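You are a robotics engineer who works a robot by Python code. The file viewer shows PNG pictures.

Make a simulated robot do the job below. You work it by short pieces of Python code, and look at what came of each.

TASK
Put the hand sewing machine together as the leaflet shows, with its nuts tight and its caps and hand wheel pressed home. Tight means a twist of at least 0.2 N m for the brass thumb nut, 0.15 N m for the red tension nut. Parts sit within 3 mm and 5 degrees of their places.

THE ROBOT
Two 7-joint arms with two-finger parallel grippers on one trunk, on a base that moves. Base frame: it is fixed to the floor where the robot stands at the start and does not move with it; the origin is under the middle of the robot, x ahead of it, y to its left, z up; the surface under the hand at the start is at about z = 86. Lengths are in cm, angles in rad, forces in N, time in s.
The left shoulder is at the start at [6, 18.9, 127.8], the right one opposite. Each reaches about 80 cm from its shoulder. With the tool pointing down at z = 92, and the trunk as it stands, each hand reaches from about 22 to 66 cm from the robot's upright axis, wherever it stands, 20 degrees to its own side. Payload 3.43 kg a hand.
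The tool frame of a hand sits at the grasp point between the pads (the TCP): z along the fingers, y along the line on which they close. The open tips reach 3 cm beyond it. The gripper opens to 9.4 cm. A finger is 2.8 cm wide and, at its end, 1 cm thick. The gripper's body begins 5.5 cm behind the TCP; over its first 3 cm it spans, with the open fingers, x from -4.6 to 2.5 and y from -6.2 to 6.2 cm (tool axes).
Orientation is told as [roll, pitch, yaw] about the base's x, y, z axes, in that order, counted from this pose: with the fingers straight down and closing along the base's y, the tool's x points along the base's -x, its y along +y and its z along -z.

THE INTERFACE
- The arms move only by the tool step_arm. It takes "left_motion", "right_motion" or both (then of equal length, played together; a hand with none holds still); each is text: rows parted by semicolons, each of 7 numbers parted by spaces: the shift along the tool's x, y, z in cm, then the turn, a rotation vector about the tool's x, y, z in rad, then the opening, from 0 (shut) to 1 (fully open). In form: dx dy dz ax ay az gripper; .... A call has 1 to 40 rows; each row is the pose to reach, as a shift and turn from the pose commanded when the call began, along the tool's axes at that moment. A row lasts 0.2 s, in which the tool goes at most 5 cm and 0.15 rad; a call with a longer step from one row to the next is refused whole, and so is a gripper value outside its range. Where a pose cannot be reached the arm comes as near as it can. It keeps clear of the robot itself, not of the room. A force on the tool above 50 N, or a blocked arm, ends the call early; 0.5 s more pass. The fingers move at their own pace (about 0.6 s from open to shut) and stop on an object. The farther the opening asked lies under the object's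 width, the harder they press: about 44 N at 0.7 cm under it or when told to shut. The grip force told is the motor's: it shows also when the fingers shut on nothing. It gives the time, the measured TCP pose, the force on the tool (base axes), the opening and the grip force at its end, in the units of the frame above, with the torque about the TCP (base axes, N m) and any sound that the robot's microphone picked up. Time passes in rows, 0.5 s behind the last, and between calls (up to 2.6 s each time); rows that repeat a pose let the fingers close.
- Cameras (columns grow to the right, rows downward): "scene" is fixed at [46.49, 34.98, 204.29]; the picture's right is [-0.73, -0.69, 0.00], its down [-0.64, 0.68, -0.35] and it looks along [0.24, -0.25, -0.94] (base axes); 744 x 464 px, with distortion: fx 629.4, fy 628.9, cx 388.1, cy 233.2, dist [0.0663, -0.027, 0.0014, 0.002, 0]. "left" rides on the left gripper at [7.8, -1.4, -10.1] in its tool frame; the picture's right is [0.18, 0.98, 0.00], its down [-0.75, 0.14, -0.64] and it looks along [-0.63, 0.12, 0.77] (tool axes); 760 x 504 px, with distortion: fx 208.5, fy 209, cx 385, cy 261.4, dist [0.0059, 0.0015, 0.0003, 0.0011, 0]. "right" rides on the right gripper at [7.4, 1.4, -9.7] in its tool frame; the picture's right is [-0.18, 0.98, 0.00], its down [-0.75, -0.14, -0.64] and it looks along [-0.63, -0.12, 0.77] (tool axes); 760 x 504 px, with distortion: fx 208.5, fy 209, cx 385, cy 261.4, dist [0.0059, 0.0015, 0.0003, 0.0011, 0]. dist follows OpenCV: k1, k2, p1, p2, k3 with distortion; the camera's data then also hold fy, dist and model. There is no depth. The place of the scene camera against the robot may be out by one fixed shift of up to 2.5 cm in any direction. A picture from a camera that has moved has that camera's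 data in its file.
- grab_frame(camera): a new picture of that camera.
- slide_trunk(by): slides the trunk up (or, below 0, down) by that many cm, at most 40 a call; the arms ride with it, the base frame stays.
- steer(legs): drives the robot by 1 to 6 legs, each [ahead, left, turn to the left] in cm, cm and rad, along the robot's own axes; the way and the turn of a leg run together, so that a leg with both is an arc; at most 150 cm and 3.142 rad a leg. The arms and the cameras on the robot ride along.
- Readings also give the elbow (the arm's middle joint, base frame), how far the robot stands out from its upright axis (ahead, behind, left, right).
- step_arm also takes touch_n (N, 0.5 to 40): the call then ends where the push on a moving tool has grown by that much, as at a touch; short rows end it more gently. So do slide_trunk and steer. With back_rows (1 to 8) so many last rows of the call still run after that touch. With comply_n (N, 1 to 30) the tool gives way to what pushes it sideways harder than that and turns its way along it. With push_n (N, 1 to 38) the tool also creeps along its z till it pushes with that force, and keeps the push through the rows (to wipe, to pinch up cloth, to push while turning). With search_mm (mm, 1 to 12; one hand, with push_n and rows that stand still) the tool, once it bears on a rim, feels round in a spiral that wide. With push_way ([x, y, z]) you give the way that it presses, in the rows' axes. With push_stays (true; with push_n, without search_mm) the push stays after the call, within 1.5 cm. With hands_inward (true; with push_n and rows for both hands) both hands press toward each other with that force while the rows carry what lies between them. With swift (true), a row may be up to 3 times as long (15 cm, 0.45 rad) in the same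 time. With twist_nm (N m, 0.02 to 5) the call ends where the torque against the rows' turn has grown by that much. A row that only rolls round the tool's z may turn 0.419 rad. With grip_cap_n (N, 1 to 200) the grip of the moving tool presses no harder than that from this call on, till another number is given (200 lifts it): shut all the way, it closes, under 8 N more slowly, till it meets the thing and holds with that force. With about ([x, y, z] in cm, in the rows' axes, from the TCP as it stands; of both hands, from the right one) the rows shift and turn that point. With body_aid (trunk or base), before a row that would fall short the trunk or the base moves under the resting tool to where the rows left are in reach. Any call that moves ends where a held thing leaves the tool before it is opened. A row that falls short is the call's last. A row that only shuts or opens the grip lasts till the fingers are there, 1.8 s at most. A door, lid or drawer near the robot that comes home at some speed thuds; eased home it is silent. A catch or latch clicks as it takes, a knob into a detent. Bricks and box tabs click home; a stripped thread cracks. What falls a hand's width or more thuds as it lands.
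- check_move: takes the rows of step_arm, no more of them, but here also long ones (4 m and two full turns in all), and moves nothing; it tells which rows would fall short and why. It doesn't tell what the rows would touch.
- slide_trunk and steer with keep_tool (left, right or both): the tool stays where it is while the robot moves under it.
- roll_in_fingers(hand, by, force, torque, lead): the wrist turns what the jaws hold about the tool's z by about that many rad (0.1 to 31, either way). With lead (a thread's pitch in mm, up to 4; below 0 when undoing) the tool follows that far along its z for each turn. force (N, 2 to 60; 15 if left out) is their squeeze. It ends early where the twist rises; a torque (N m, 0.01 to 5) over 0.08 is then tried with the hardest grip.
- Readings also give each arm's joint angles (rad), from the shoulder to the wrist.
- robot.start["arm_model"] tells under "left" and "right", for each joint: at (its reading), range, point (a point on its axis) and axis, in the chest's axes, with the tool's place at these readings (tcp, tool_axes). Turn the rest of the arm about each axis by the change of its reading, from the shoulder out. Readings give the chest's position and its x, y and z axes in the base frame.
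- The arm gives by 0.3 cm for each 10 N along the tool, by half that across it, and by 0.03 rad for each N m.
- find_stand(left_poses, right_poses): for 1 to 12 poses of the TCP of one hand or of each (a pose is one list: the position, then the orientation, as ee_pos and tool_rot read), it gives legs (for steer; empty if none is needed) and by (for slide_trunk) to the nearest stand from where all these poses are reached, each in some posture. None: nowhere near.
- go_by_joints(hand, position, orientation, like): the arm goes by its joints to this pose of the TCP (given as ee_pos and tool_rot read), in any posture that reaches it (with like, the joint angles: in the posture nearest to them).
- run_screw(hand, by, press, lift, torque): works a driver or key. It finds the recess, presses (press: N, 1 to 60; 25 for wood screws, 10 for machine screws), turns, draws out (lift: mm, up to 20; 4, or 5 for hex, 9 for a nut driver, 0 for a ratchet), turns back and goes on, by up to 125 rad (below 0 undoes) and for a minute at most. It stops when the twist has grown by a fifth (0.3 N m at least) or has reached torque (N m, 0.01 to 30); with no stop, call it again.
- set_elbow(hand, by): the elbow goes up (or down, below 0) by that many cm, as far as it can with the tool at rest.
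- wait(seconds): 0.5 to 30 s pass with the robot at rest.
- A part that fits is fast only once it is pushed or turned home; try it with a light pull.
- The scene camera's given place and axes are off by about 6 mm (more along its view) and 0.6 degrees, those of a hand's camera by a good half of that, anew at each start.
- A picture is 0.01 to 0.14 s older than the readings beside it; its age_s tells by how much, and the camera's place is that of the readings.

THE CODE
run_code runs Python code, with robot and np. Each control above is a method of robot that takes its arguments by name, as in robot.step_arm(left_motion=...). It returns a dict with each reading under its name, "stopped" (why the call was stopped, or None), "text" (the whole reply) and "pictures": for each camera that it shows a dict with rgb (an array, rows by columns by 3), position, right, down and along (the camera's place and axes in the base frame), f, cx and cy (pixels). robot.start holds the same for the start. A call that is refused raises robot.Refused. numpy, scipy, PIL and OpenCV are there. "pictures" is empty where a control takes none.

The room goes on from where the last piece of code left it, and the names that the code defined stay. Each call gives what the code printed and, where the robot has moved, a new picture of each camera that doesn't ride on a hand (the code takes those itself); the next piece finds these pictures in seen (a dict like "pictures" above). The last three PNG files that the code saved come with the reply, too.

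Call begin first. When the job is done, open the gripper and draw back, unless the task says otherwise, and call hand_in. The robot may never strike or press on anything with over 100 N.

Request:
begin()

```text
The code runs in /workdir/runs/start0.
time_s: 0.0
left_ee_pos: [36.41, 19.67, 114.94]
left_tool_rot: [0.001, 0.0, 0.0]
left_ft_force: [-0.1, 0.4, -0.4]
left_moment: [0.0, 0.02, 0.03]
left_gripper_width: 9.41
left_grip_force: 0.0
left_joint angles: [0.023, 0.127, 0.354, 2.072, 0.0, 0.588, -0.023]
left_elbow: [18.68, 19.32, 155.68]
right_ee_pos: [38.04, -16.18, 118.91]
right_tool_rot: [0.0, 0.0, 0.001]
right_ft_force: [0.4, -0.1, -0.1]
right_moment: [-0.03, 0.03, -0.01]
right_gripper_width: 9.39
right_grip_force: 0.0
right_joint angles: [-0.086, 0.016, 0.459, 1.887, 0.0, 0.78, 0.086]
right_elbow: [16.46, -17.75, 156.01]
trunk travel left (down, up): [-85.0, 14.0]
robot x, y, heading: [0.13, 0.09, -0.001]
stands out: [42.6, 23.0, 25.8, 26.0]
chest position: [-0.01, 0.03, 127.99]
chest axes: [[1.0, 0.0, -0.0005], [0.0, 1.0, 0.0], [0.0005, 0.0, 1.0]]
at 0 s; pictures: scene
```

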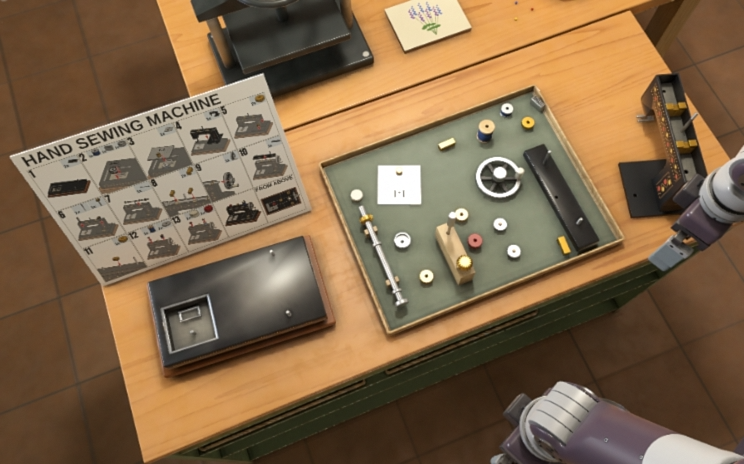

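```python
from PIL import Image
import cv2, json
print(robot.start.keys())
print(robot.start['arm_model'])
for c in ['scene','left','right']:
    r=robot.grab_frame(camera=c)
    p=r['pictures'][c]
    print({k:v for k,v in p.items() if k!='rgb'})
    im=Image.fromarray(p['rgb'])
    im.resize((im.width*2,im.height*2),Image.LANCZOS).save(c+'.png')
```

```text
dict_keys(['stopped', 'text', 'time_s', 'left_ee_pos', 'left_tool_rot', 'left_ft_force', 'left_moment', 'left_gripper_width', 'left_grip_force', 'left_joint angles', 'left_elbow', 'right_ee_pos', 'right_tool_rot', 'right_ft_force', 'right_moment', 'right_gripper_width', 'right_grip_force', 'right_joint angles', 'right_elbow', 'trunk travel left (down, up)', 'robot x, y, heading', 'stands out', 'chest position', 'chest axes', 'pictures', 'arm_model'])
{'left': {'at': [0.02356, 0.12741, 0.35517, 2.07083, -0.00017, 0.58818, -0.02356], 'range': [[-2.25147, 2.25147], [-0.31416, 2.70526], [-0.45379, 1.65806], [0.03491, 2.56563], [-2.86234, 2.86234], [-2.00713, 0.95993], [-3.00197, 3.00197]], 'point': [[5.94, 18.88, -10.09], [5.93, 18.88, -0.09], [7.94, 18.93, 15.66], [18.37, 19.17, 28.12], [26.06, 19.35, 22.85], [36.27, 19.59, 7.55], [36.27, 19.59, 0.55]], 'axis': [[-0.0005, 0.0, 1.0], [-0.0235, 0.9997, 0.0], [-0.0235, 0.9997, 0.0], [-0.0235, 0.9997, 0.0], [-0.5551, -0.0131, 0.8317], [-0.0235, 0.9997, 0.0001], [-0.0005, -0.0001, 1.0]], 'slides': [False, False, False, False, False, False, False], 'tcp': [36.28, 19.59, -12.95], 'tool_axes': [[-1.0, 0.0, -0.0005], [0.0, 1.0, 0.0001], [0.0005, 0.0001, -1.0]]}, 'right': {'at': [-0.08552, 0.01536, 0.45902, 1.88635, 0.0, 0.78051, 0.08535], 'range': [[-2.25147, 2.25147], [-0.31416, 2.70526], [-0.45379, 1.65806], [0.03491, 2.56563], [-2.86234, 2.86234], [-2.00713, 0.95993], [-3.00197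, 3.00197]], 'point': [[5.94, -18.89, -10.09], [5.93, -18.89, -0.09], [6.17, -18.87, 15.79], [16.46, -17.99, 28.33], [24.99, -17.26, 24.63], [37.89, -16.15, 11.57], [37.9, -16.15, 4.57]], 'axis': [[0.0005, 0.0, -1.0], [-0.0853, 0.9964, 0.0], [-0.0853, 0.9964, 0.0], [-0.0853, 0.9964, 0.0], [0.7016, 0.0601, -0.71], [-0.0854, 0.9963, 0.0], [0.0007, 0.0, -1.0]], 'slides': [False, False, False, False, False, False, False], 'tcp': [37.91, -16.15, -8.93], 'tool_axes': [[-1.0, -0.0001, -0.0007], [-0.0001, 1.0, 0.0], [0.0007, 0.0, -1.0]]}}
{'position': array([ 46.49,  34.98, 204.29]), 'right': array([-0.727 , -0.6867,  0.    ]), 'down': array([-0.6431,  0.6809, -0.3504]), 'along': array([ 0.2406, -0.2548, -0.9366]), 'f': 629.4, 'cx': 388.1, 'cy': 233.2, 'fy': 628.9, 'dist': array([ 0.0663, -0.027 ,  0.0014,  0.002 ,  0.    ]), 'model': 'radial', 'age_s': 0.013}
{'position': array([ 28.67,  18.3 , 125.16]), 'right': array([-1.857e-01,  9.826e-01, -4.000e-04]), 'down': array([0.7536, 0.1426, 0.6418]), 'along': array([ 0.6306,  0.1189, -0.767 ]), 'f': 208.5, 'cx': 385.0, 'cy': 261.4, 'fy': 209.0, 'dist': array([0.0059, 0.0015, 0.0003, 0.0011, 0.    ]), 'model': 'radial', 'age_s': 0.025}
{'position': array([ 30.5 , -14.72, 128.62]), 'right': array([ 1.837e-01,  9.830e-01, -6.000e-04]), 'down': array([ 0.7539, -0.1404,  0.6417]), 'along': array([ 0.6307, -0.1184, -0.7669]), 'f': 208.5, 'cx': 385.0, 'cy': 261.4, 'fy': 209.0, 'dist': array([0.0059, 0.0015, 0.0003, 0.0011, 0.    ]), 'model': 'radial', 'age_s': 0.018}
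at 0 s; pictures: scene.png, left.png, right.png
```

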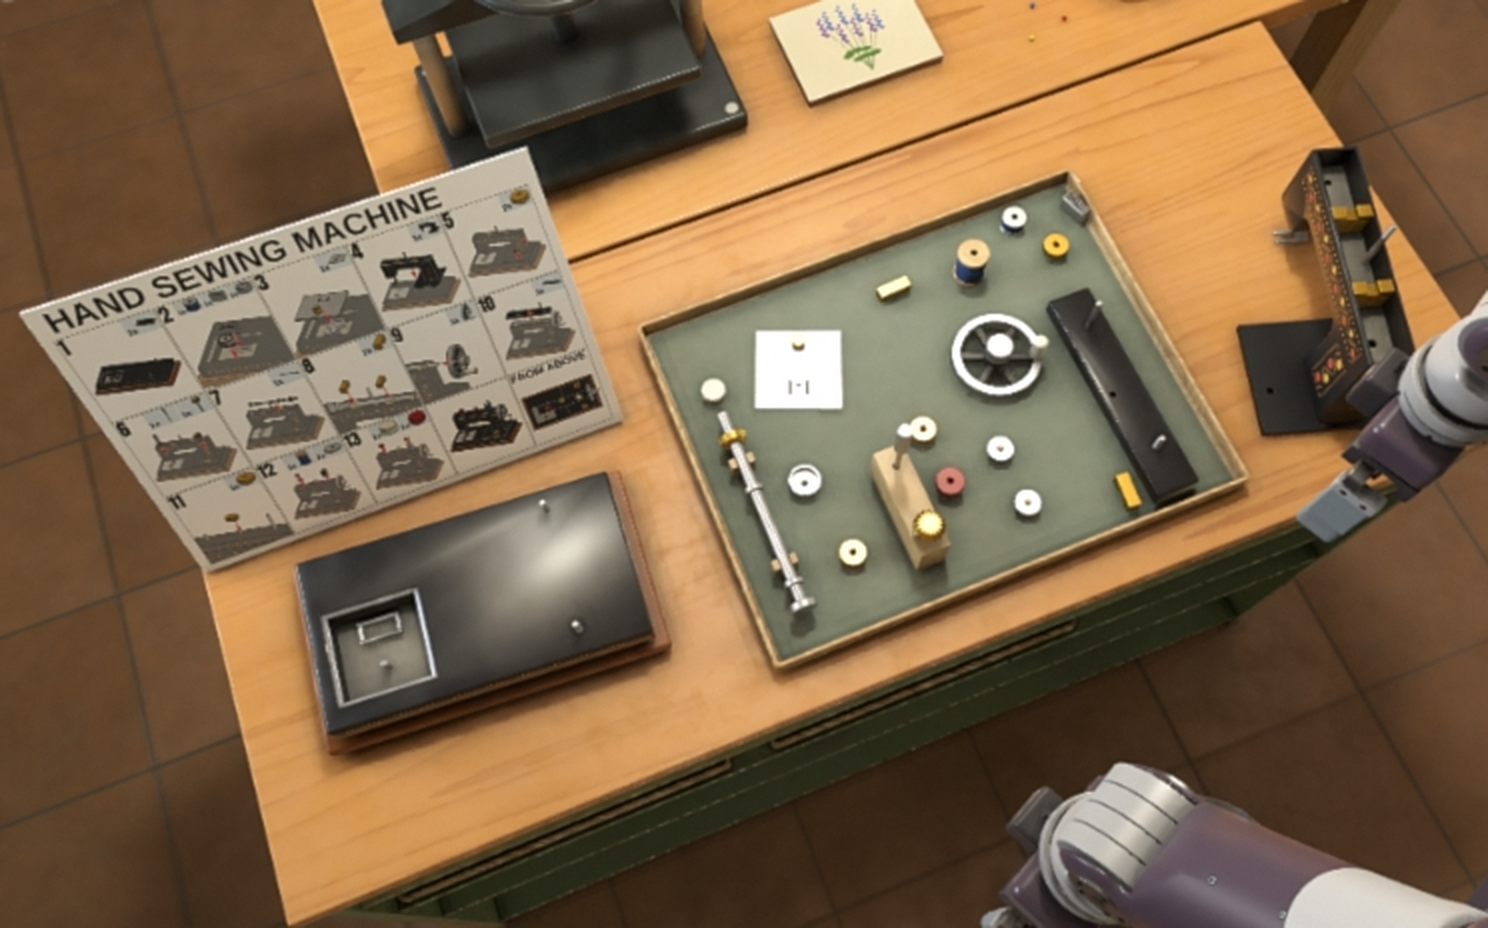

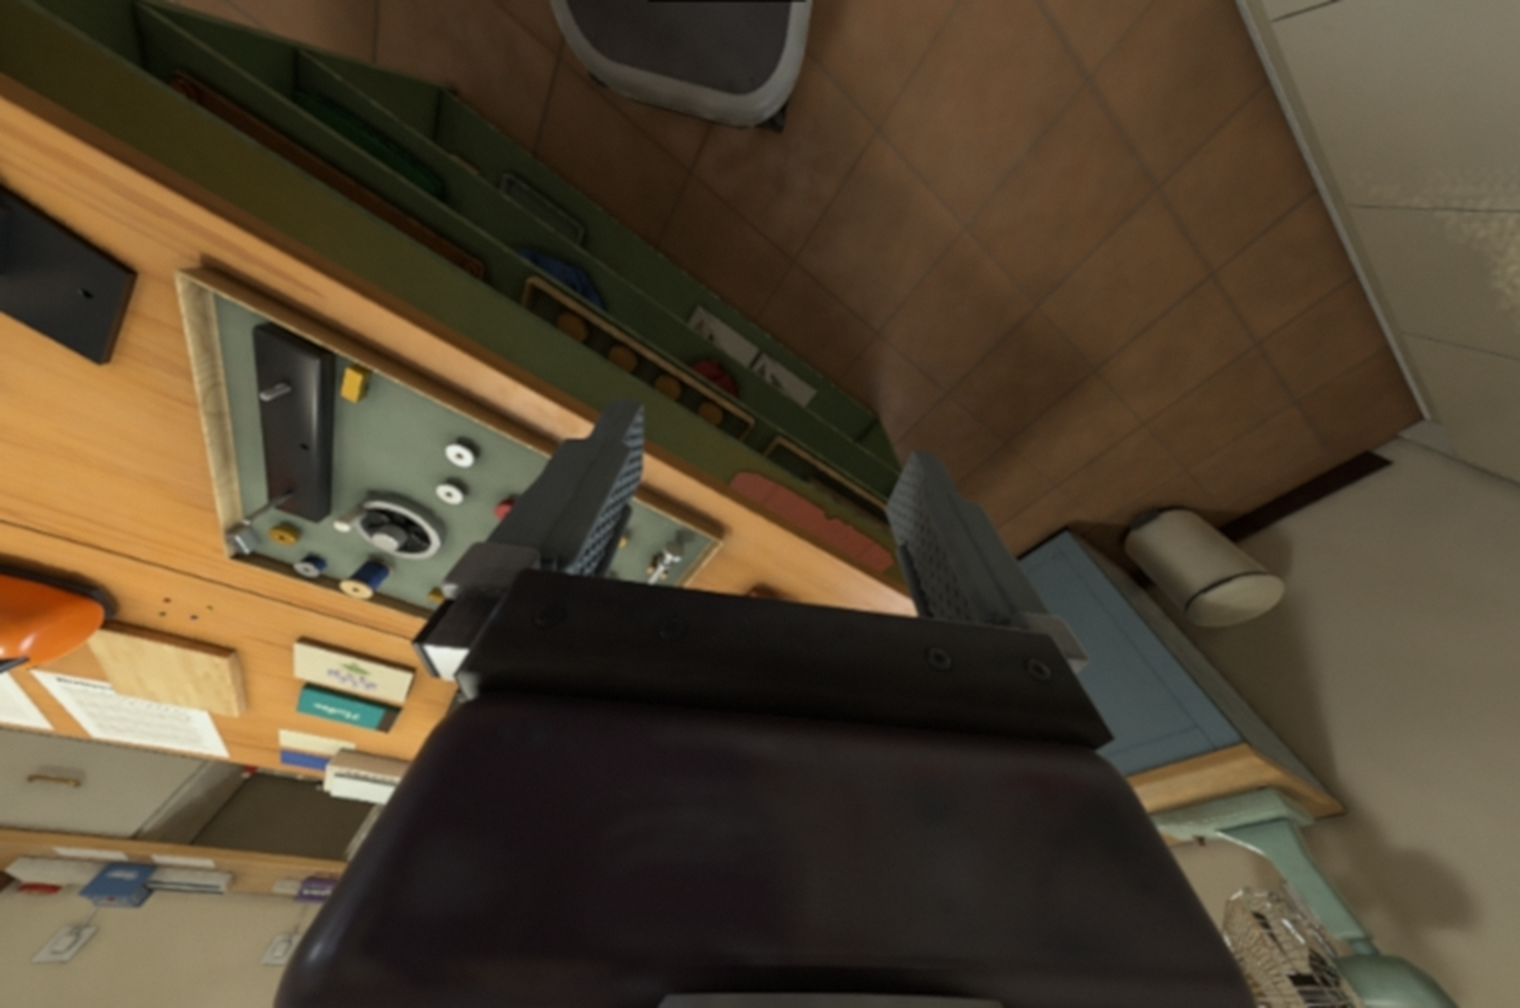

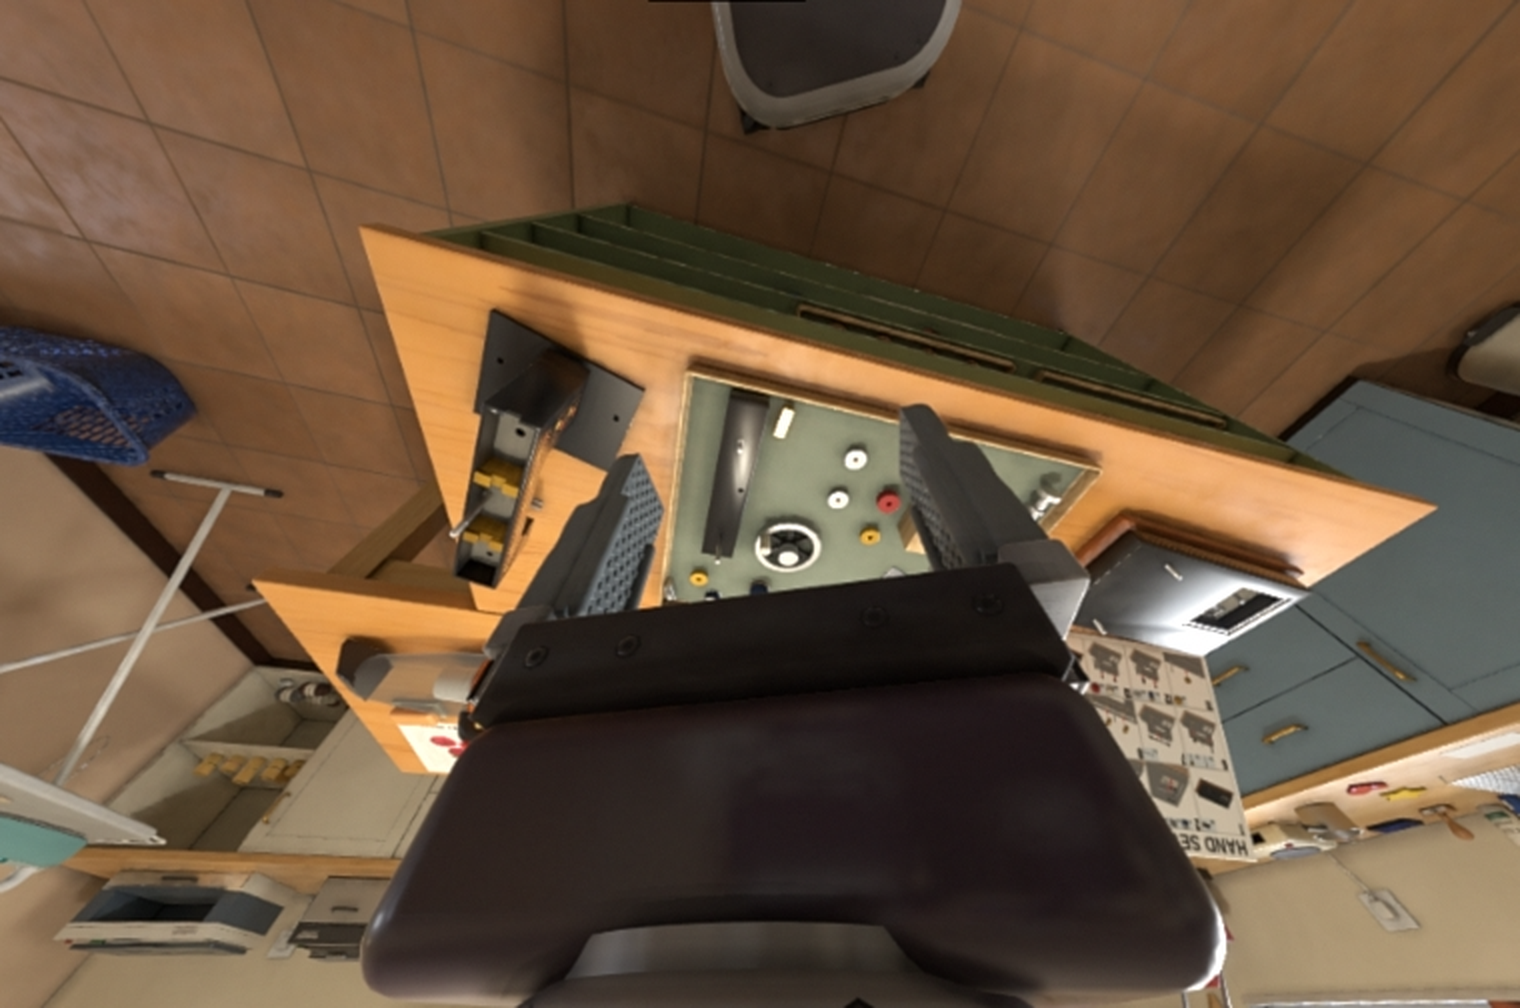

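```python
from scipy.spatial.transform import Rotation as Rot
import time
R0=np.array([[-1,0,0],[0,1,0],[0,0,-1.]])
def rpy2R(r): return Rot.from_euler('xyz',r).as_matrix()@R0
def R2rpy(R): return Rot.from_matrix(R@R0.T).as_euler('xyz')
def Kof(p): return np.array([[p['f'],0,p['cx']],[0,p.get('fy',p['f']),p['cy']],[0,0,1.]])
def camR(p): return np.array([p['right'],p['down'],p['along']]).T
def ray(p,uv):
    n=cv2.undistortPoints(np.array([[uv]],float),Kof(p),np.array(p['dist']))[0,0]
    d=camR(p)@np.array([n[0],n[1],1.]); return np.array(p['position']),d/np.linalg.norm(d)
def onz(p,uv,z):
    o,d=ray(p,uv); return o+d*(z-o[2])/d[2]
def proj(p,X):
    X=np.atleast_2d(np.array(X,float))
    Xc=(X-np.array(p['position']))@camR(p)
    uv,_=cv2.projectPoints(Xc,np.zeros(3),np.zeros(3),Kof(p),np.array(p['dist']))
    return uv[:,0,:]
def tri(obs):
    A=np.zeros((3,3));b=np.zeros(3)
    for p,uv in obs:
        o,d=ray(p,uv);M=np.eye(3)-np.outer(d,d);A+=M;b+=M@o
    X=np.linalg.solve(A,b)
    return X,[float(np.linalg.norm(proj(p,X)[0]-np.array(uv))) for p,uv in obs]
np.set_printoptions(precision=3,suppress=True,linewidth=160)
S=robot.grab_frame(camera='scene')['pictures']['scene']
pts={'tableFL':(288,922),'tableBR':(1262,22),'tableBL':(207,572),'front_r':(1400,500),'trayFL':(778,668),'trayFR':(1246,482),'trayBR':(1070,174),'trayBL':(640,330),'baseFL':(330,750),'baseFR':(670,648),'baseBR':(622,474),'leafBL':(210,570),'leafBR':(622,420),'foot1':(1237,325),'foot2':(1262,434)}
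for k,v in pts.items(): print(k,onz(S,(v[0]/2,v[1]/2),86))
im=Image.fromarray(S['rgb']).crop((0,60,330,300)).resize((1650,1200),Image.LANCZOS);im.save('a.png')
im=Image.fromarray(S['rgb']).crop((310,70,640,340)).resize((1485,1215),Image.LANCZOS);im.save('b.png')
```

```text
tableFL [78.752 62.886 86.   ]
tableBR [ 73.892 -74.244  86.   ]
tableBL [109.314  48.327  86.   ]
front_r [ 30.198 -36.524  86.   ]
trayFL [62.788 17.478 86.   ]
trayFR [ 42.014 -27.899  86.   ]
trayBR [ 77.016 -43.969  86.   ]
trayBL [97.688  1.501 86.   ]
baseFL [87.592 51.104 86.   ]
baseFR [71.561 23.135 86.   ]
baseBR [87.54  13.985 86.   ]
leafBL [109.267  48.01   86.   ]
leafBR [91.743  9.902 86.   ]
foot1 [ 52.953 -41.38   86.   ]
foot2 [ 43.902 -33.16   86.   ]
at 0 s; pictures: a.png, b.png
```

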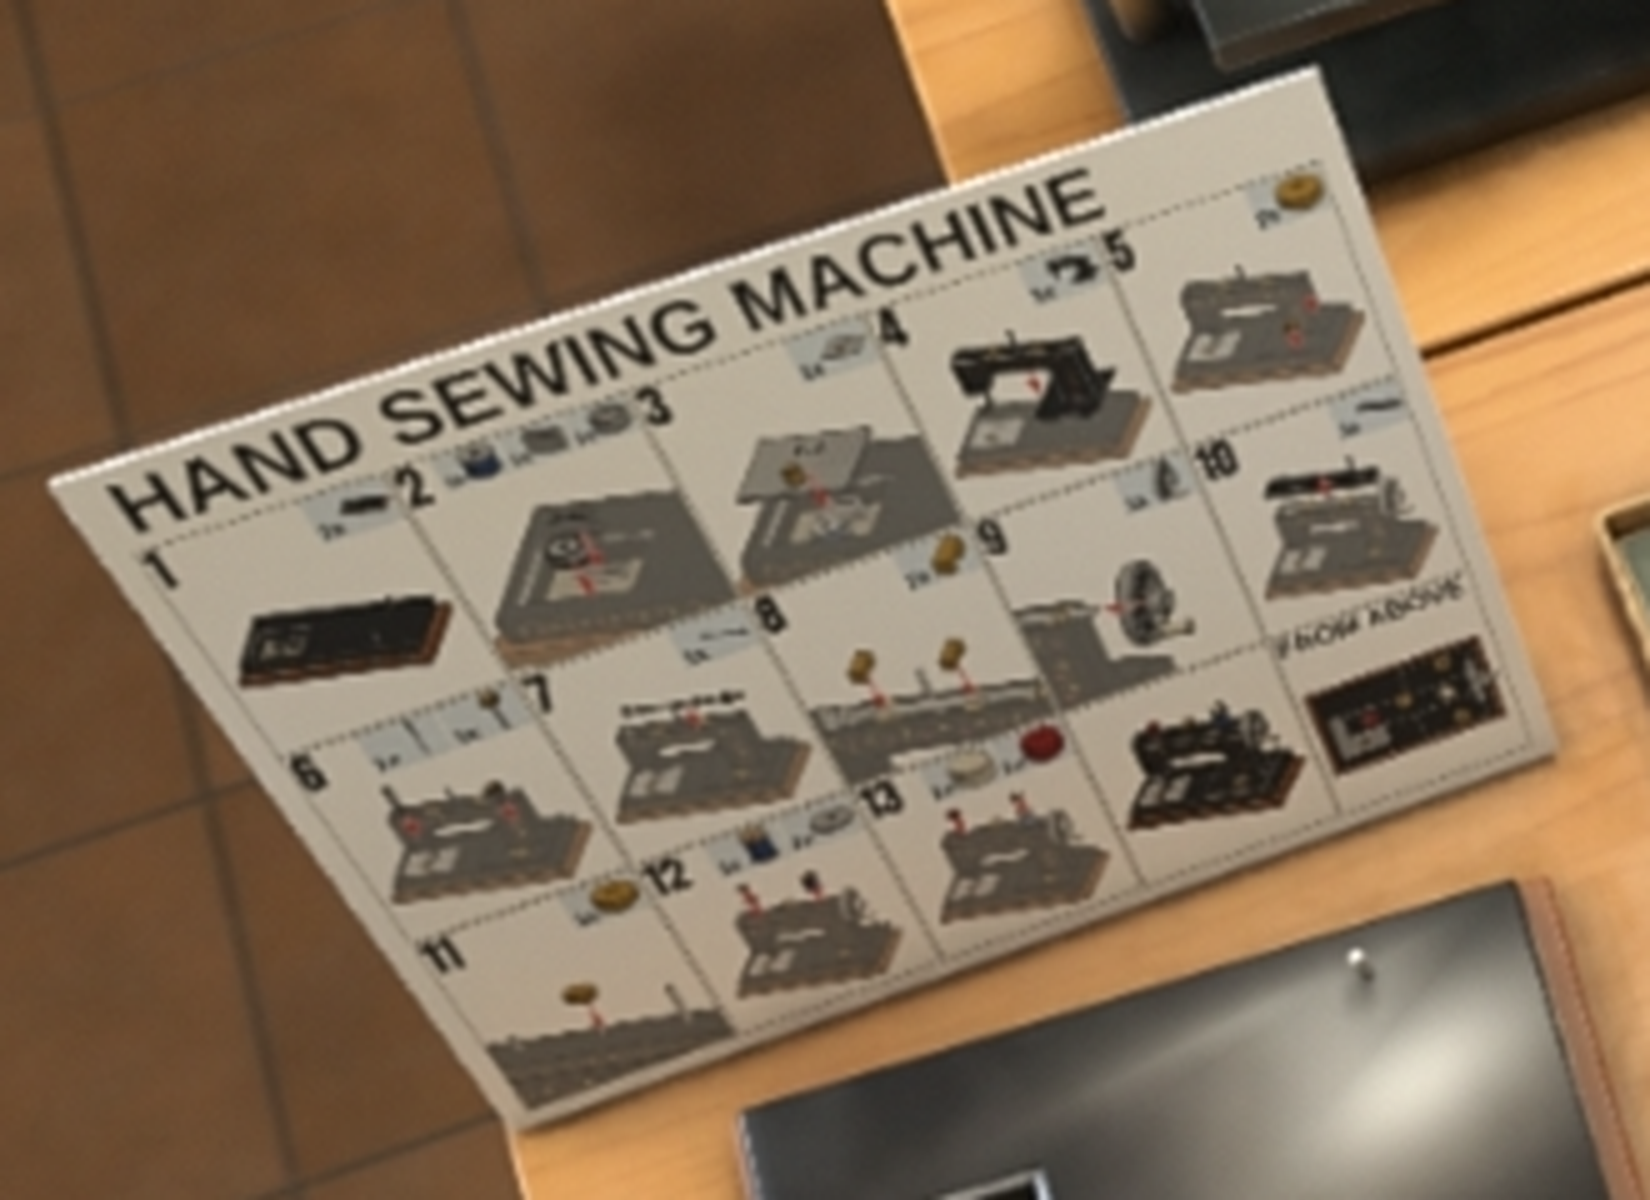

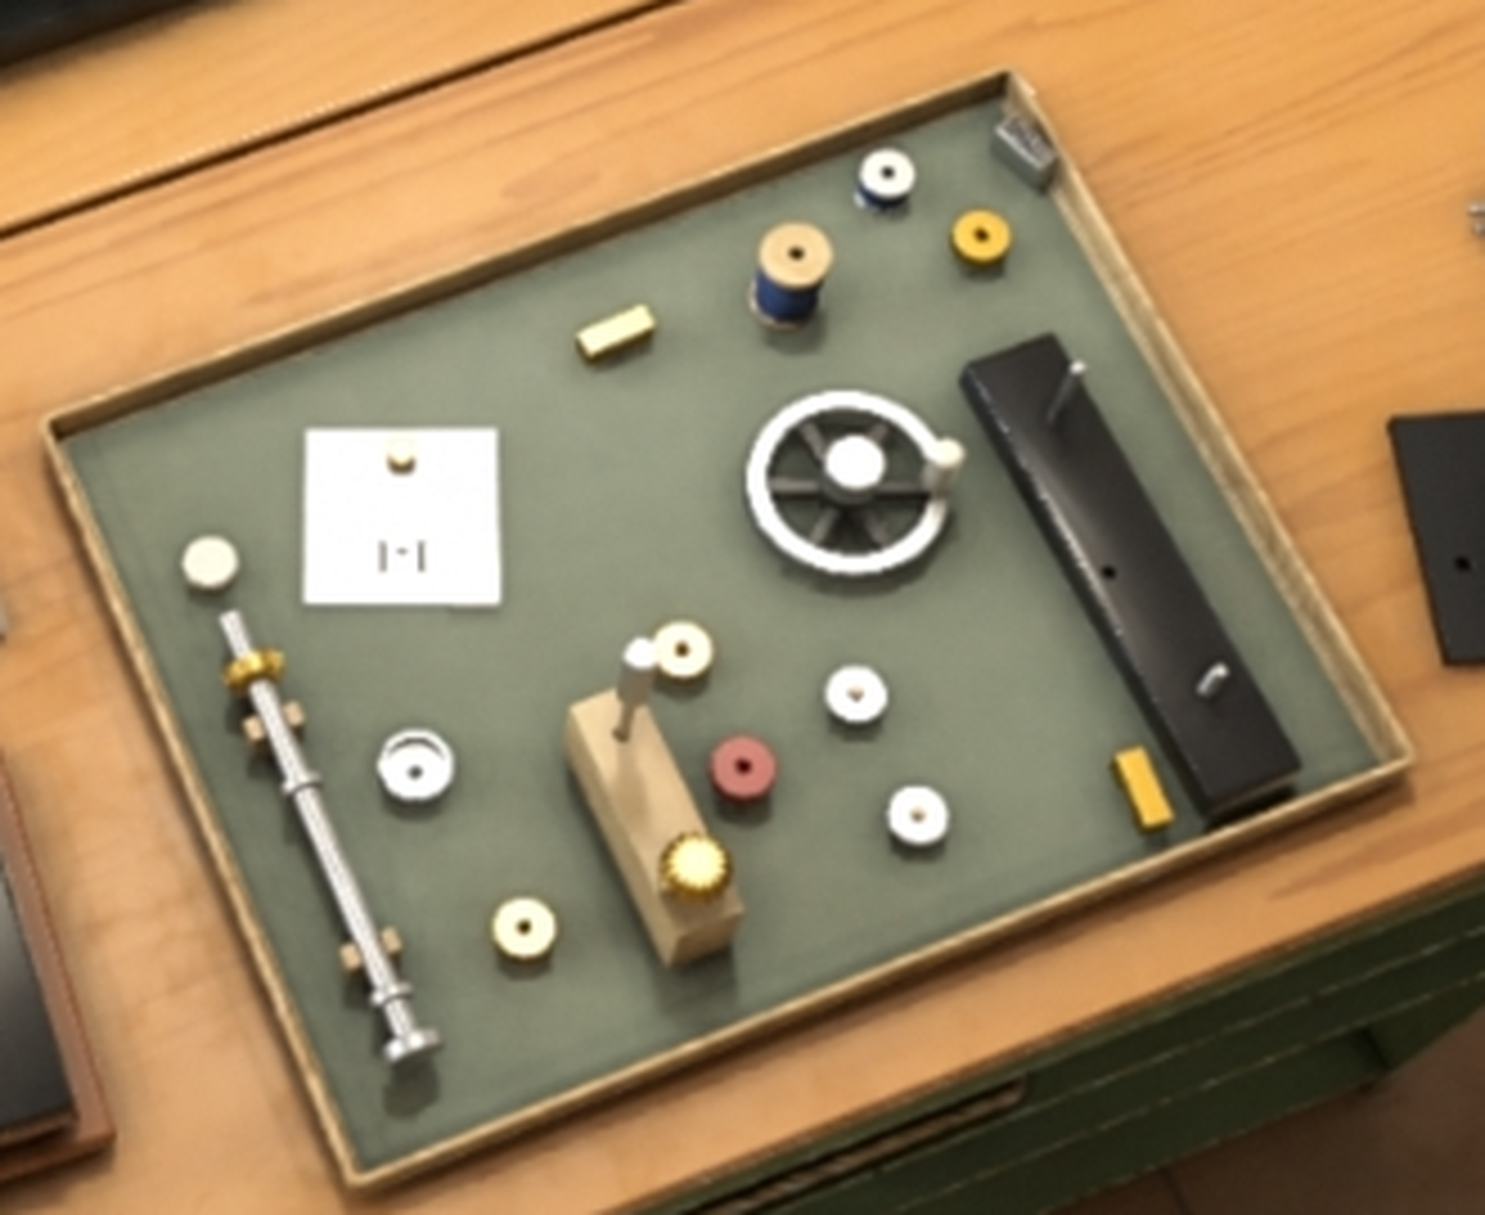

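```python
H=-0.445
RT=Rot.from_euler('z',-H).as_matrix()   # base->table
def Rz(a): return Rot.from_euler('z',a).as_matrix()
def Ry(a): return Rot.from_euler('y',a).as_matrix()
def Rx(a): return Rot.from_euler('x',a).as_matrix()
def down(yaw=0,pitch=0,roll=0): return Rz(yaw)@Ry(pitch)@Rx(roll)@R0
ST=dict(robot.start)
GR={'left':1.0,'right':1.0}
def upd(r):
    for k,v in r.items():
        if k not in('pictures',): ST[k]=v
    return r
def pose(h): return RT@np.array(ST[h+'_ee_pos']), RT@rpy2R(ST[h+'_tool_rot'])
def force(h): return RT@np.array(ST[h+'_ft_force'])
def moment(h): return RT@np.array(ST[h+'_moment'])
def rob():
    x,y,a=ST['robot x, y, heading']; p=RT@np.array([x,y,0]); return np.array([p[0],p[1],a-H])
def toT(p):
    q=dict(p)
    for k in('position','right','down','along'): q[k]=RT@np.array(p[k])
    return q
PICS={}
def grab(c,name=None,n=1):
    acc=None
    for i in range(n):
        r=robot.grab_frame(camera=c); p=toT(r['pictures'][c])
        acc=p['rgb'].astype(float) if acc is None else acc+p['rgb']
    p['rgb']=(acc/n).round().astype(np.uint8); p['cam']=c
    if c!='scene': p['tcp'],p['R']=pose(c)
    if name: PICS[name]=p
    return p
def rep(h,r=None):
    p,R=pose(h)
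    s=f"{h} t={ST['time_s']} p={p.round(2)} rpy={R2rpy(R).round(3)} F={force(h).round(1)} M={moment(h).round(2)} w={ST[h+'_gripper_width']} g={ST[h+'_grip_force']}"
    if r is not None:
        if r.get('stopped'): s+=f" STOP:{r['stopped']}"
        ex=[l for l in r['text'].split('\n') if not any(l.startswith(k) for k in ('time_s','left_','right_','trunk travel','robot x','stands out','chest '))]
        if ex: s+=' | '+' / '.join(ex)
    print(s)
def rows_to(h,pos,R,grip,step=3.0,astep=0.12,n=None,frm=None):
    p0,Rc=pose(h) if frm is None else frm
    d=Rc.T@(np.array(pos,float)-p0); rv=Rot.from_matrix(Rc.T@R).as_rotvec()
    if n is None: n=max(1,int(np.ceil(max(np.linalg.norm(d)/step,np.linalg.norm(rv)/astep))))
    return [list(d*i/n)+list(rv*i/n)+[grip] for i in range(1,n+1)]
def fmt(rows): return '; '.join(' '.join(f'{x:.4f}' for x in r) for r in rows)
def step(h,rows,q=False,**kw):
    r=upd(robot.step_arm(**{h+'_motion':fmt(rows)},**kw)); GR[h]=rows[-1][6]
    if not q or r.get('stopped'): rep(h,r)
    return r
def move(h,pos=None,R=None,grip=None,st=3.0,ast=0.12,hold=0,q=False,**kw):
    p0,Rc=pose(h)
    pos=p0 if pos is None else np.array(pos,float); R=Rc if R is None else R; grip=GR[h] if grip is None else grip
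    rows=rows_to(h,pos,R,grip,st,ast)
    if len(rows)+hold>40: rows=rows_to(h,pos,R,grip,n=40-hold)
    rows+= [rows[-1]]*hold
    return step(h,rows,q=q,**kw)
def chk(h,pos,R):
    r=robot.check_move(**{h+'_motion':fmt(rows_to(h,pos,R,GR[h],n=8))}); return r['text'] if isinstance(r,dict) else r
def drive(u,v,a=0,**kw):
    c=rob(); d=Rz(-c[2])@np.array([u-c[0],v-c[1],0]); legs=[]
    if abs(a-c[2])>0.02:
        legs=[[0,0,float(a-c[2])]]; d=Rz(-a)@np.array([u-c[0],v-c[1],0])
    legs.append([float(d[0]),float(d[1]),0])
    r=upd(robot.steer(legs=legs,**kw)); print('robot',rob(),r.get('stopped'),ST['stands out']); return r
def show(p,fn,box=None,s=2,rot=False,marks=None,gam=1.0):
    a=p['rgb']
    if gam!=1: a=(255*(a/255.)**gam).astype(np.uint8)
    im=Image.fromarray(a)
    if box is None: box=(0,0,im.width,im.height)
    box=tuple(int(b) for b in box)
    im=im.crop(box).resize((int((box[2]-box[0])*s),int((box[3]-box[1])*s)),Image.BICUBIC)
    a=np.array(im)
    if marks is not None:
        for uv in proj(p,marks):
            cv2.drawMarker(a,(int((uv[0]+.5-box[0])*s),int((uv[1]+.5-box[1])*s)),(255,0,255),cv2.MARKER_CROSS,12,1)
    if rot: a=a[::-1,::-1]
    Image.fromarray(a).save(fn)
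S=grab('scene','S0'); PR=grab('right','R0'); PL=grab('left','L0')
for k,v in pts.items(): print(k,onz(S,(v[0]/2,v[1]/2),86))
print('table corners R cam',[onz(PR,(a/2,b/2),86) for a,b in [(360,226),(1436,506)]])
print('cab bottom',[onz(PR,(a/2,b/2),0) for a,b in [(632,204),(1060,330)]])
print('base front',[ [RT.T@onz(PR,(a/2,b/2),z) for z in (5,25)] for a,b in [(765,128),(840,115),(920,85),(960,20)]])
print(rob())
```

```text
tableFL [44.012 90.661 86.   ]
tableBR [ 98.655 -35.206  86.   ]
tableBL [77.865 90.676 86.   ]
front_r [ 42.979 -19.968  86.   ]
trayFL [49.15  42.804 86.   ]
trayFR [49.931 -7.097 86.   ]
trayBR [88.442 -6.535 86.   ]
trayBL [87.528 43.405 86.   ]
baseFL [57.063 83.832 86.   ]
baseFR [54.633 51.686 86.   ]
baseBR [72.995 50.306 86.   ]
leafBL [77.959 90.369 86.   ]
leafBR [78.546 48.43  86.   ]
foot1 [ 65.608 -14.555  86.   ]
foot2 [ 53.9   -11.033  86.   ]
table corners R cam [array([ 46.102, -32.266,  86.   ]), array([44.123, 88.902, 86.   ])]
cab bottom [array([ 48.433, -31.441,   0.   ]), array([46.307, 89.638,  0.   ])]
base front [[array([ 23.295, -14.646,   5.   ]), array([ 24.461, -14.658,  25.   ])], [array([24.309,  1.347,  5.   ]), array([25.311, -1.252, 25.   ])], [array([23.032, 17.741,  5.   ]), array([24.24 , 12.489, 25.   ])], [array([15.782, 24.769,  5.   ]), array([18.163, 18.381, 25.   ])]]
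[0.079 0.137 0.444]
at 0 s; pictures: none, as the robot has not moved
```

```python
r=drive(13,55,0)
rep('left');rep('right')
print(ST['chest position'],ST['chest axes'])
p=grab('left','L1'); show(p,'l.png',rot=True)
p=grab('right','R1'); show(p,'r.png',rot=True)
```

```text
robot [12.782 56.04  -0.002] None [42.6, 24.4, 25.7, 26.0]
left t=4.7 p=[ 49.68  75.39 115.07] rpy=[ 0.     0.003 -0.005] F=[ 0.5 -0.5 -0.7] M=[-0.02  0.01  0.  ] w=9.41 g=0.0
right t=4.7 p=[ 51.1   39.7  119.06] rpy=[-0.001 -0.001 -0.005] F=[ 0.  -0.3 -0.2] M=[0.   0.02 0.01] w=9.39 g=0.1
[36.12, 44.92, 127.89] [[0.9001, -0.4358, -0.0005], [0.4358, 0.9001, 0.0006], [0.0002, -0.0008, 1.0]]
at 5 s; pictures: scene, l.png, r.png
```

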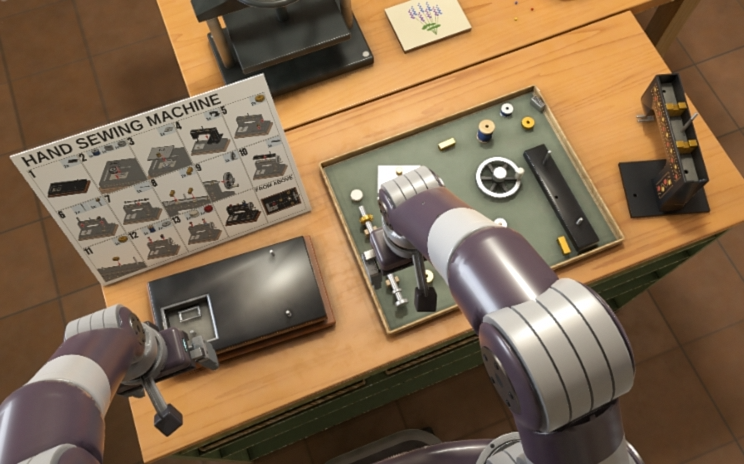

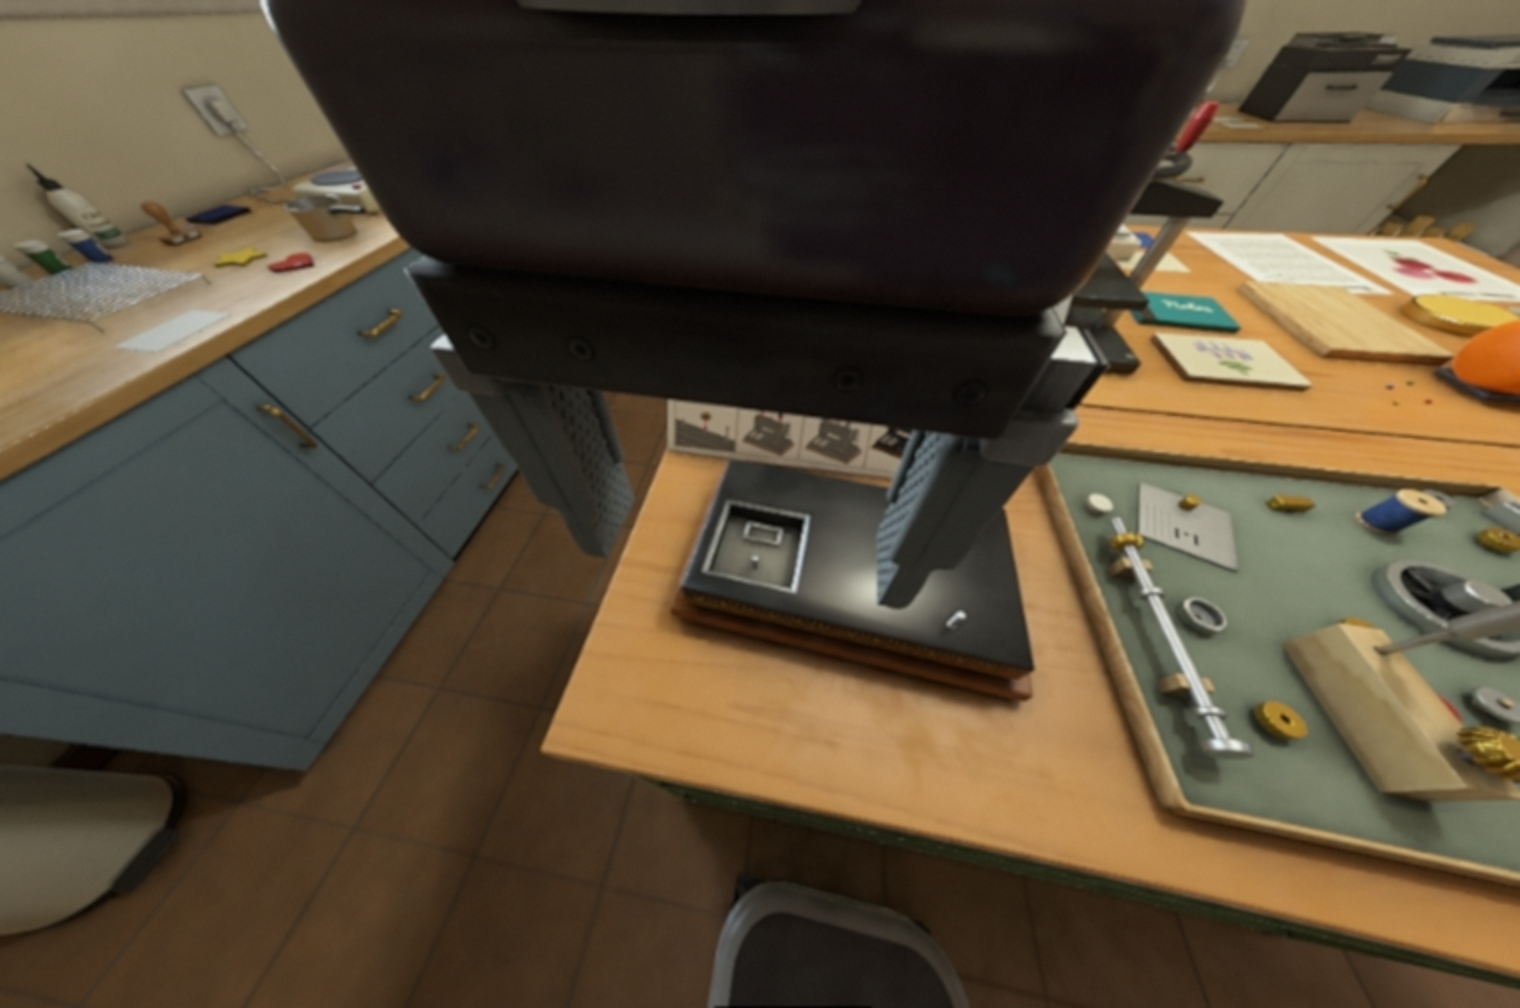

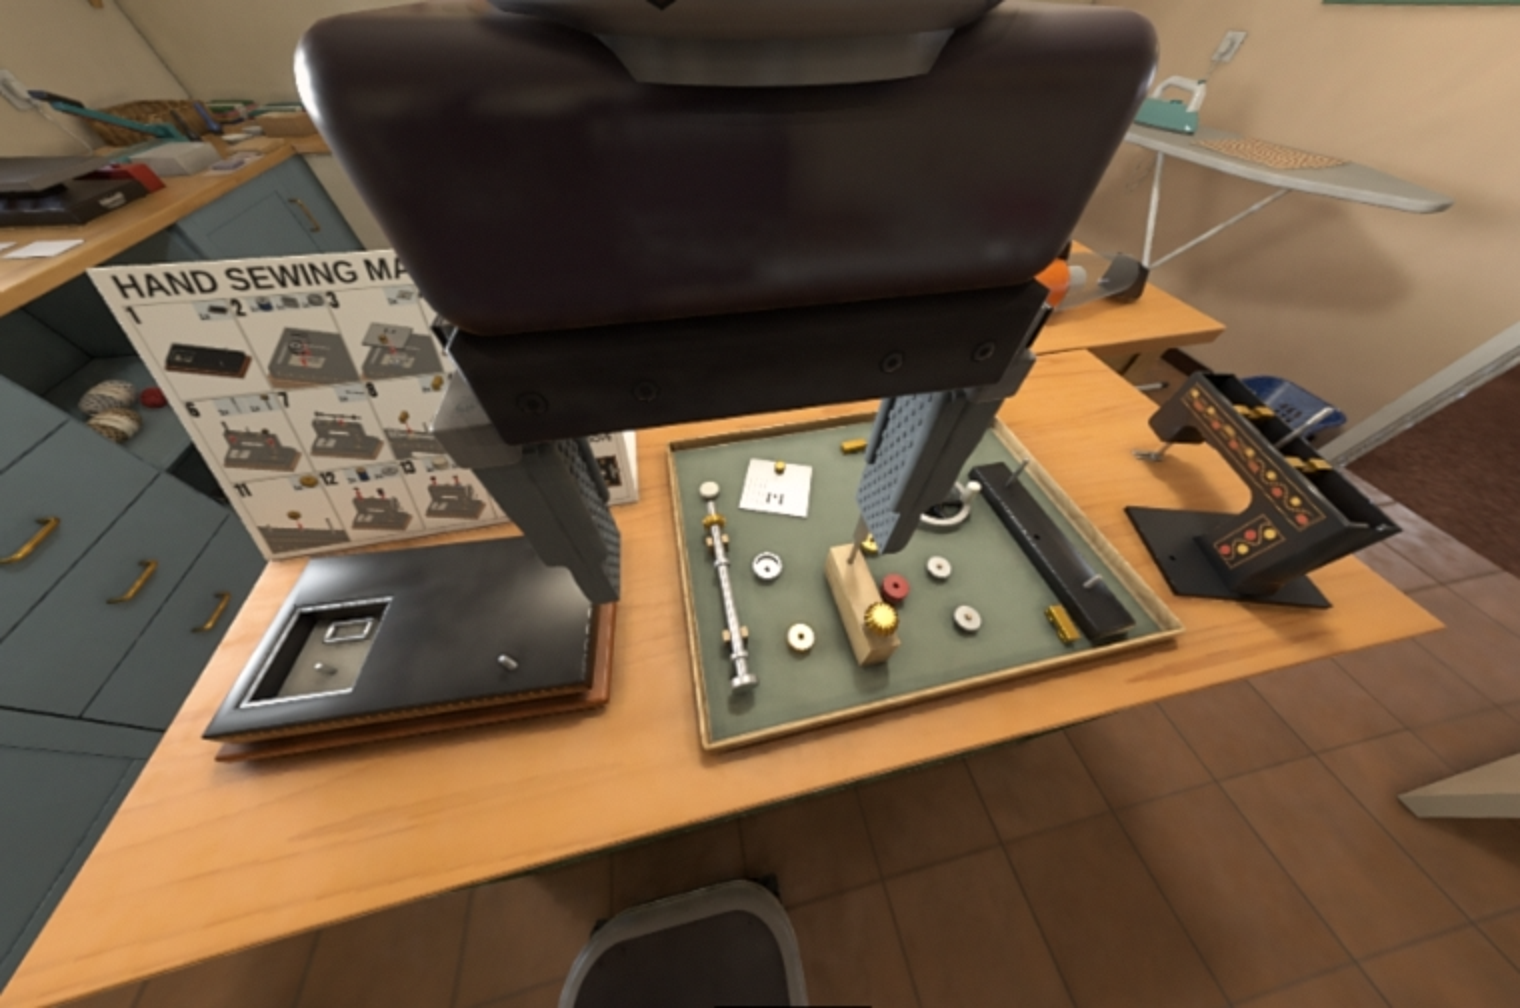

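```python
def rr(x,y,s=2): return (760-x/s-0.5,504-y/s-0.5)
def ss(x,y,s=2): return (x/s-0.5,y/s-0.5)
S=PICS['S0'];R1=PICS['R1']
print(tri([(S,ss(20,312)),(R1,rr(89,268))]))
print(tri([(S,ss(210,570)),(R1,rr(270,560))]))
print(tri([(S,ss(622,420)),(R1,rr(638,502))]))
print(tri([(S,ss(778,668)),(R1,rr(706,750))]))
print(tri([(S,ss(1246,482)),(R1,rr(1183,632))]))
print(tri([(S,ss(1262,22)),(R1,rr(1088,349))]))
print(tri([(S,ss(929,524)),(R1,rr(880,619))]))
print(tri([(S,ss(1393,228)),(R1,rr(1330,411))]))
```

```text
(array([ 93.774,  91.511, 111.637]), [1.0783791087628607, 1.2189977518334834])
(array([78.097, 90.476, 85.912]), [0.1579832891733673, 0.20552296829497463])
(array([78.495, 48.715, 86.097]), [1.2528888145157286, 1.057548998627369])
(array([48.753, 43.317, 90.732]), [2.1575747973709625, 2.8600122731270186])
(array([50.964, -8.565, 83.056]), [1.6275555274918787, 1.8267790379943265])
(array([100.952, -36.866,  83.305]), [2.414643423932952, 1.6448127813950775])
(array([57.964, 23.684, 84.668]), [2.1010564987951286, 2.1365684468385258])
(array([ 65.365, -25.189,  99.431]), [1.2896576432927112, 1.4686081944921734])
at 5 s; pictures: none, as the robot has not moved
```

```python
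L1=PICS['L1']
print([onz(L1,rr(*a),0) for a in [(305,770),(455,558),(175,800),(120,890)]])
LN=np.array([-0.866,0,0.5]); LU=np.array([0.5,0,0.866]); L0=np.array([78.2,69.5,86.])
CAM={'right':np.array([7.4,1.4,-9.7]),'left':np.array([7.8,-1.4,-10.1])}
Rl=down(0,-1.047)
def leafpose(s,v,d=16.5):
    c=L0+LU*s+LN*d; c[1]=v
    return c-Rl@CAM['right']
for s in (18,10,4): print(leafpose(s,60), leafpose(s,60)+Rl@CAM['right'])
print(chk('right',leafpose(18,55,20),Rl))
```

```text
[array([ 35.182, 183.68 ,   0.   ]), array([ 95.012, 184.758,   0.   ]), array([ 25.295, 208.264,  -0.   ]), array([ 11.09 , 203.367,   0.   ])]
[ 85.012  58.6   111.394] [ 72.911  60.    109.838]
[ 81.012  58.6   104.466] [ 68.911  60.    102.91 ]
[78.012 58.6   99.27 ] [65.911 60.    97.714]
every row is in reach
at 5 s; pictures: scene
```

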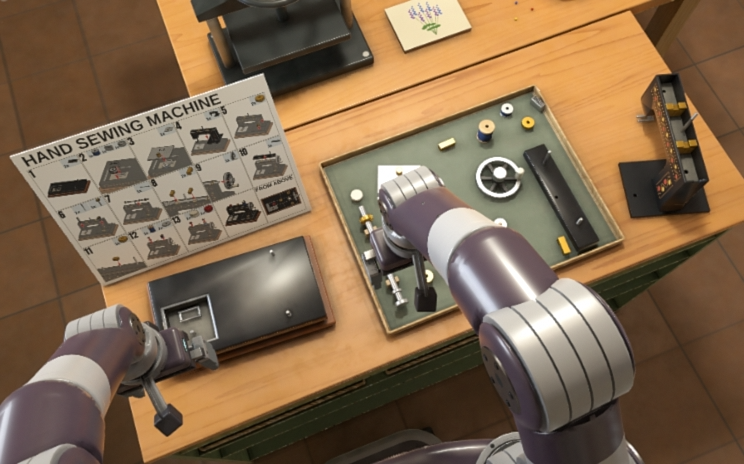

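```python
drive(13,84,0)
move('right',leafpose(16,69.5,20),Rl)
p=grab('right','LF0',n=3); show(p,'r.png',rot=True)
def rect(p,o,ex,ey,x0,x1,y0,y1,s,interp=cv2.INTER_CUBIC):
    xs=np.arange(x0,x1,1/s); ys=np.arange(y0,y1,1/s)
    X,Y=np.meshgrid(xs,ys); P=o+X[...,None]*np.array(ex)+Y[...,None]*np.array(ey)
    uv=projf(p,P)
    return cv2.remap(p['rgb'],uv[...,0].astype(np.float32),uv[...,1].astype(np.float32),interp)
def projf(p,P):
    Xc=(P-p['position'])@camR(p); z=np.maximum(Xc[...,2],1e-3); x=Xc[...,0]/z; y=Xc[...,1]/z
    k1,k2,p1,p2,k3=p['dist']; r2=x*x+y*y; f=1+k1*r2+k2*r2*r2
    xd=x*f+2*p1*x*y+p2*(r2+2*x*x); yd=y*f+p1*(r2+2*y*y)+2*p2*x*y
    return np.stack([p['f']*xd+p['cx'],p['fy']*yd+p['cy']],-1)
a=rect(p,L0,[0,-1,0],-LU,-23,23,-32,2,35); Image.fromarray(a).save('a.png')
```

```text
robot [13.213 83.92  -0.006] None [42.6, 24.2, 25.9, 26.5]
right t=10.1 p=[ 80.97  67.87 111.25] rpy=[ 0.002 -1.045  0.001] F=[-0.2  0.1  0. ] M=[-0.01  0.05  0.01] w=9.39 g=0.1 | right joints allow a turn about the tool's z of: [1.571, -5.76]
at 10 s; pictures: scene, r.png, a.png
```

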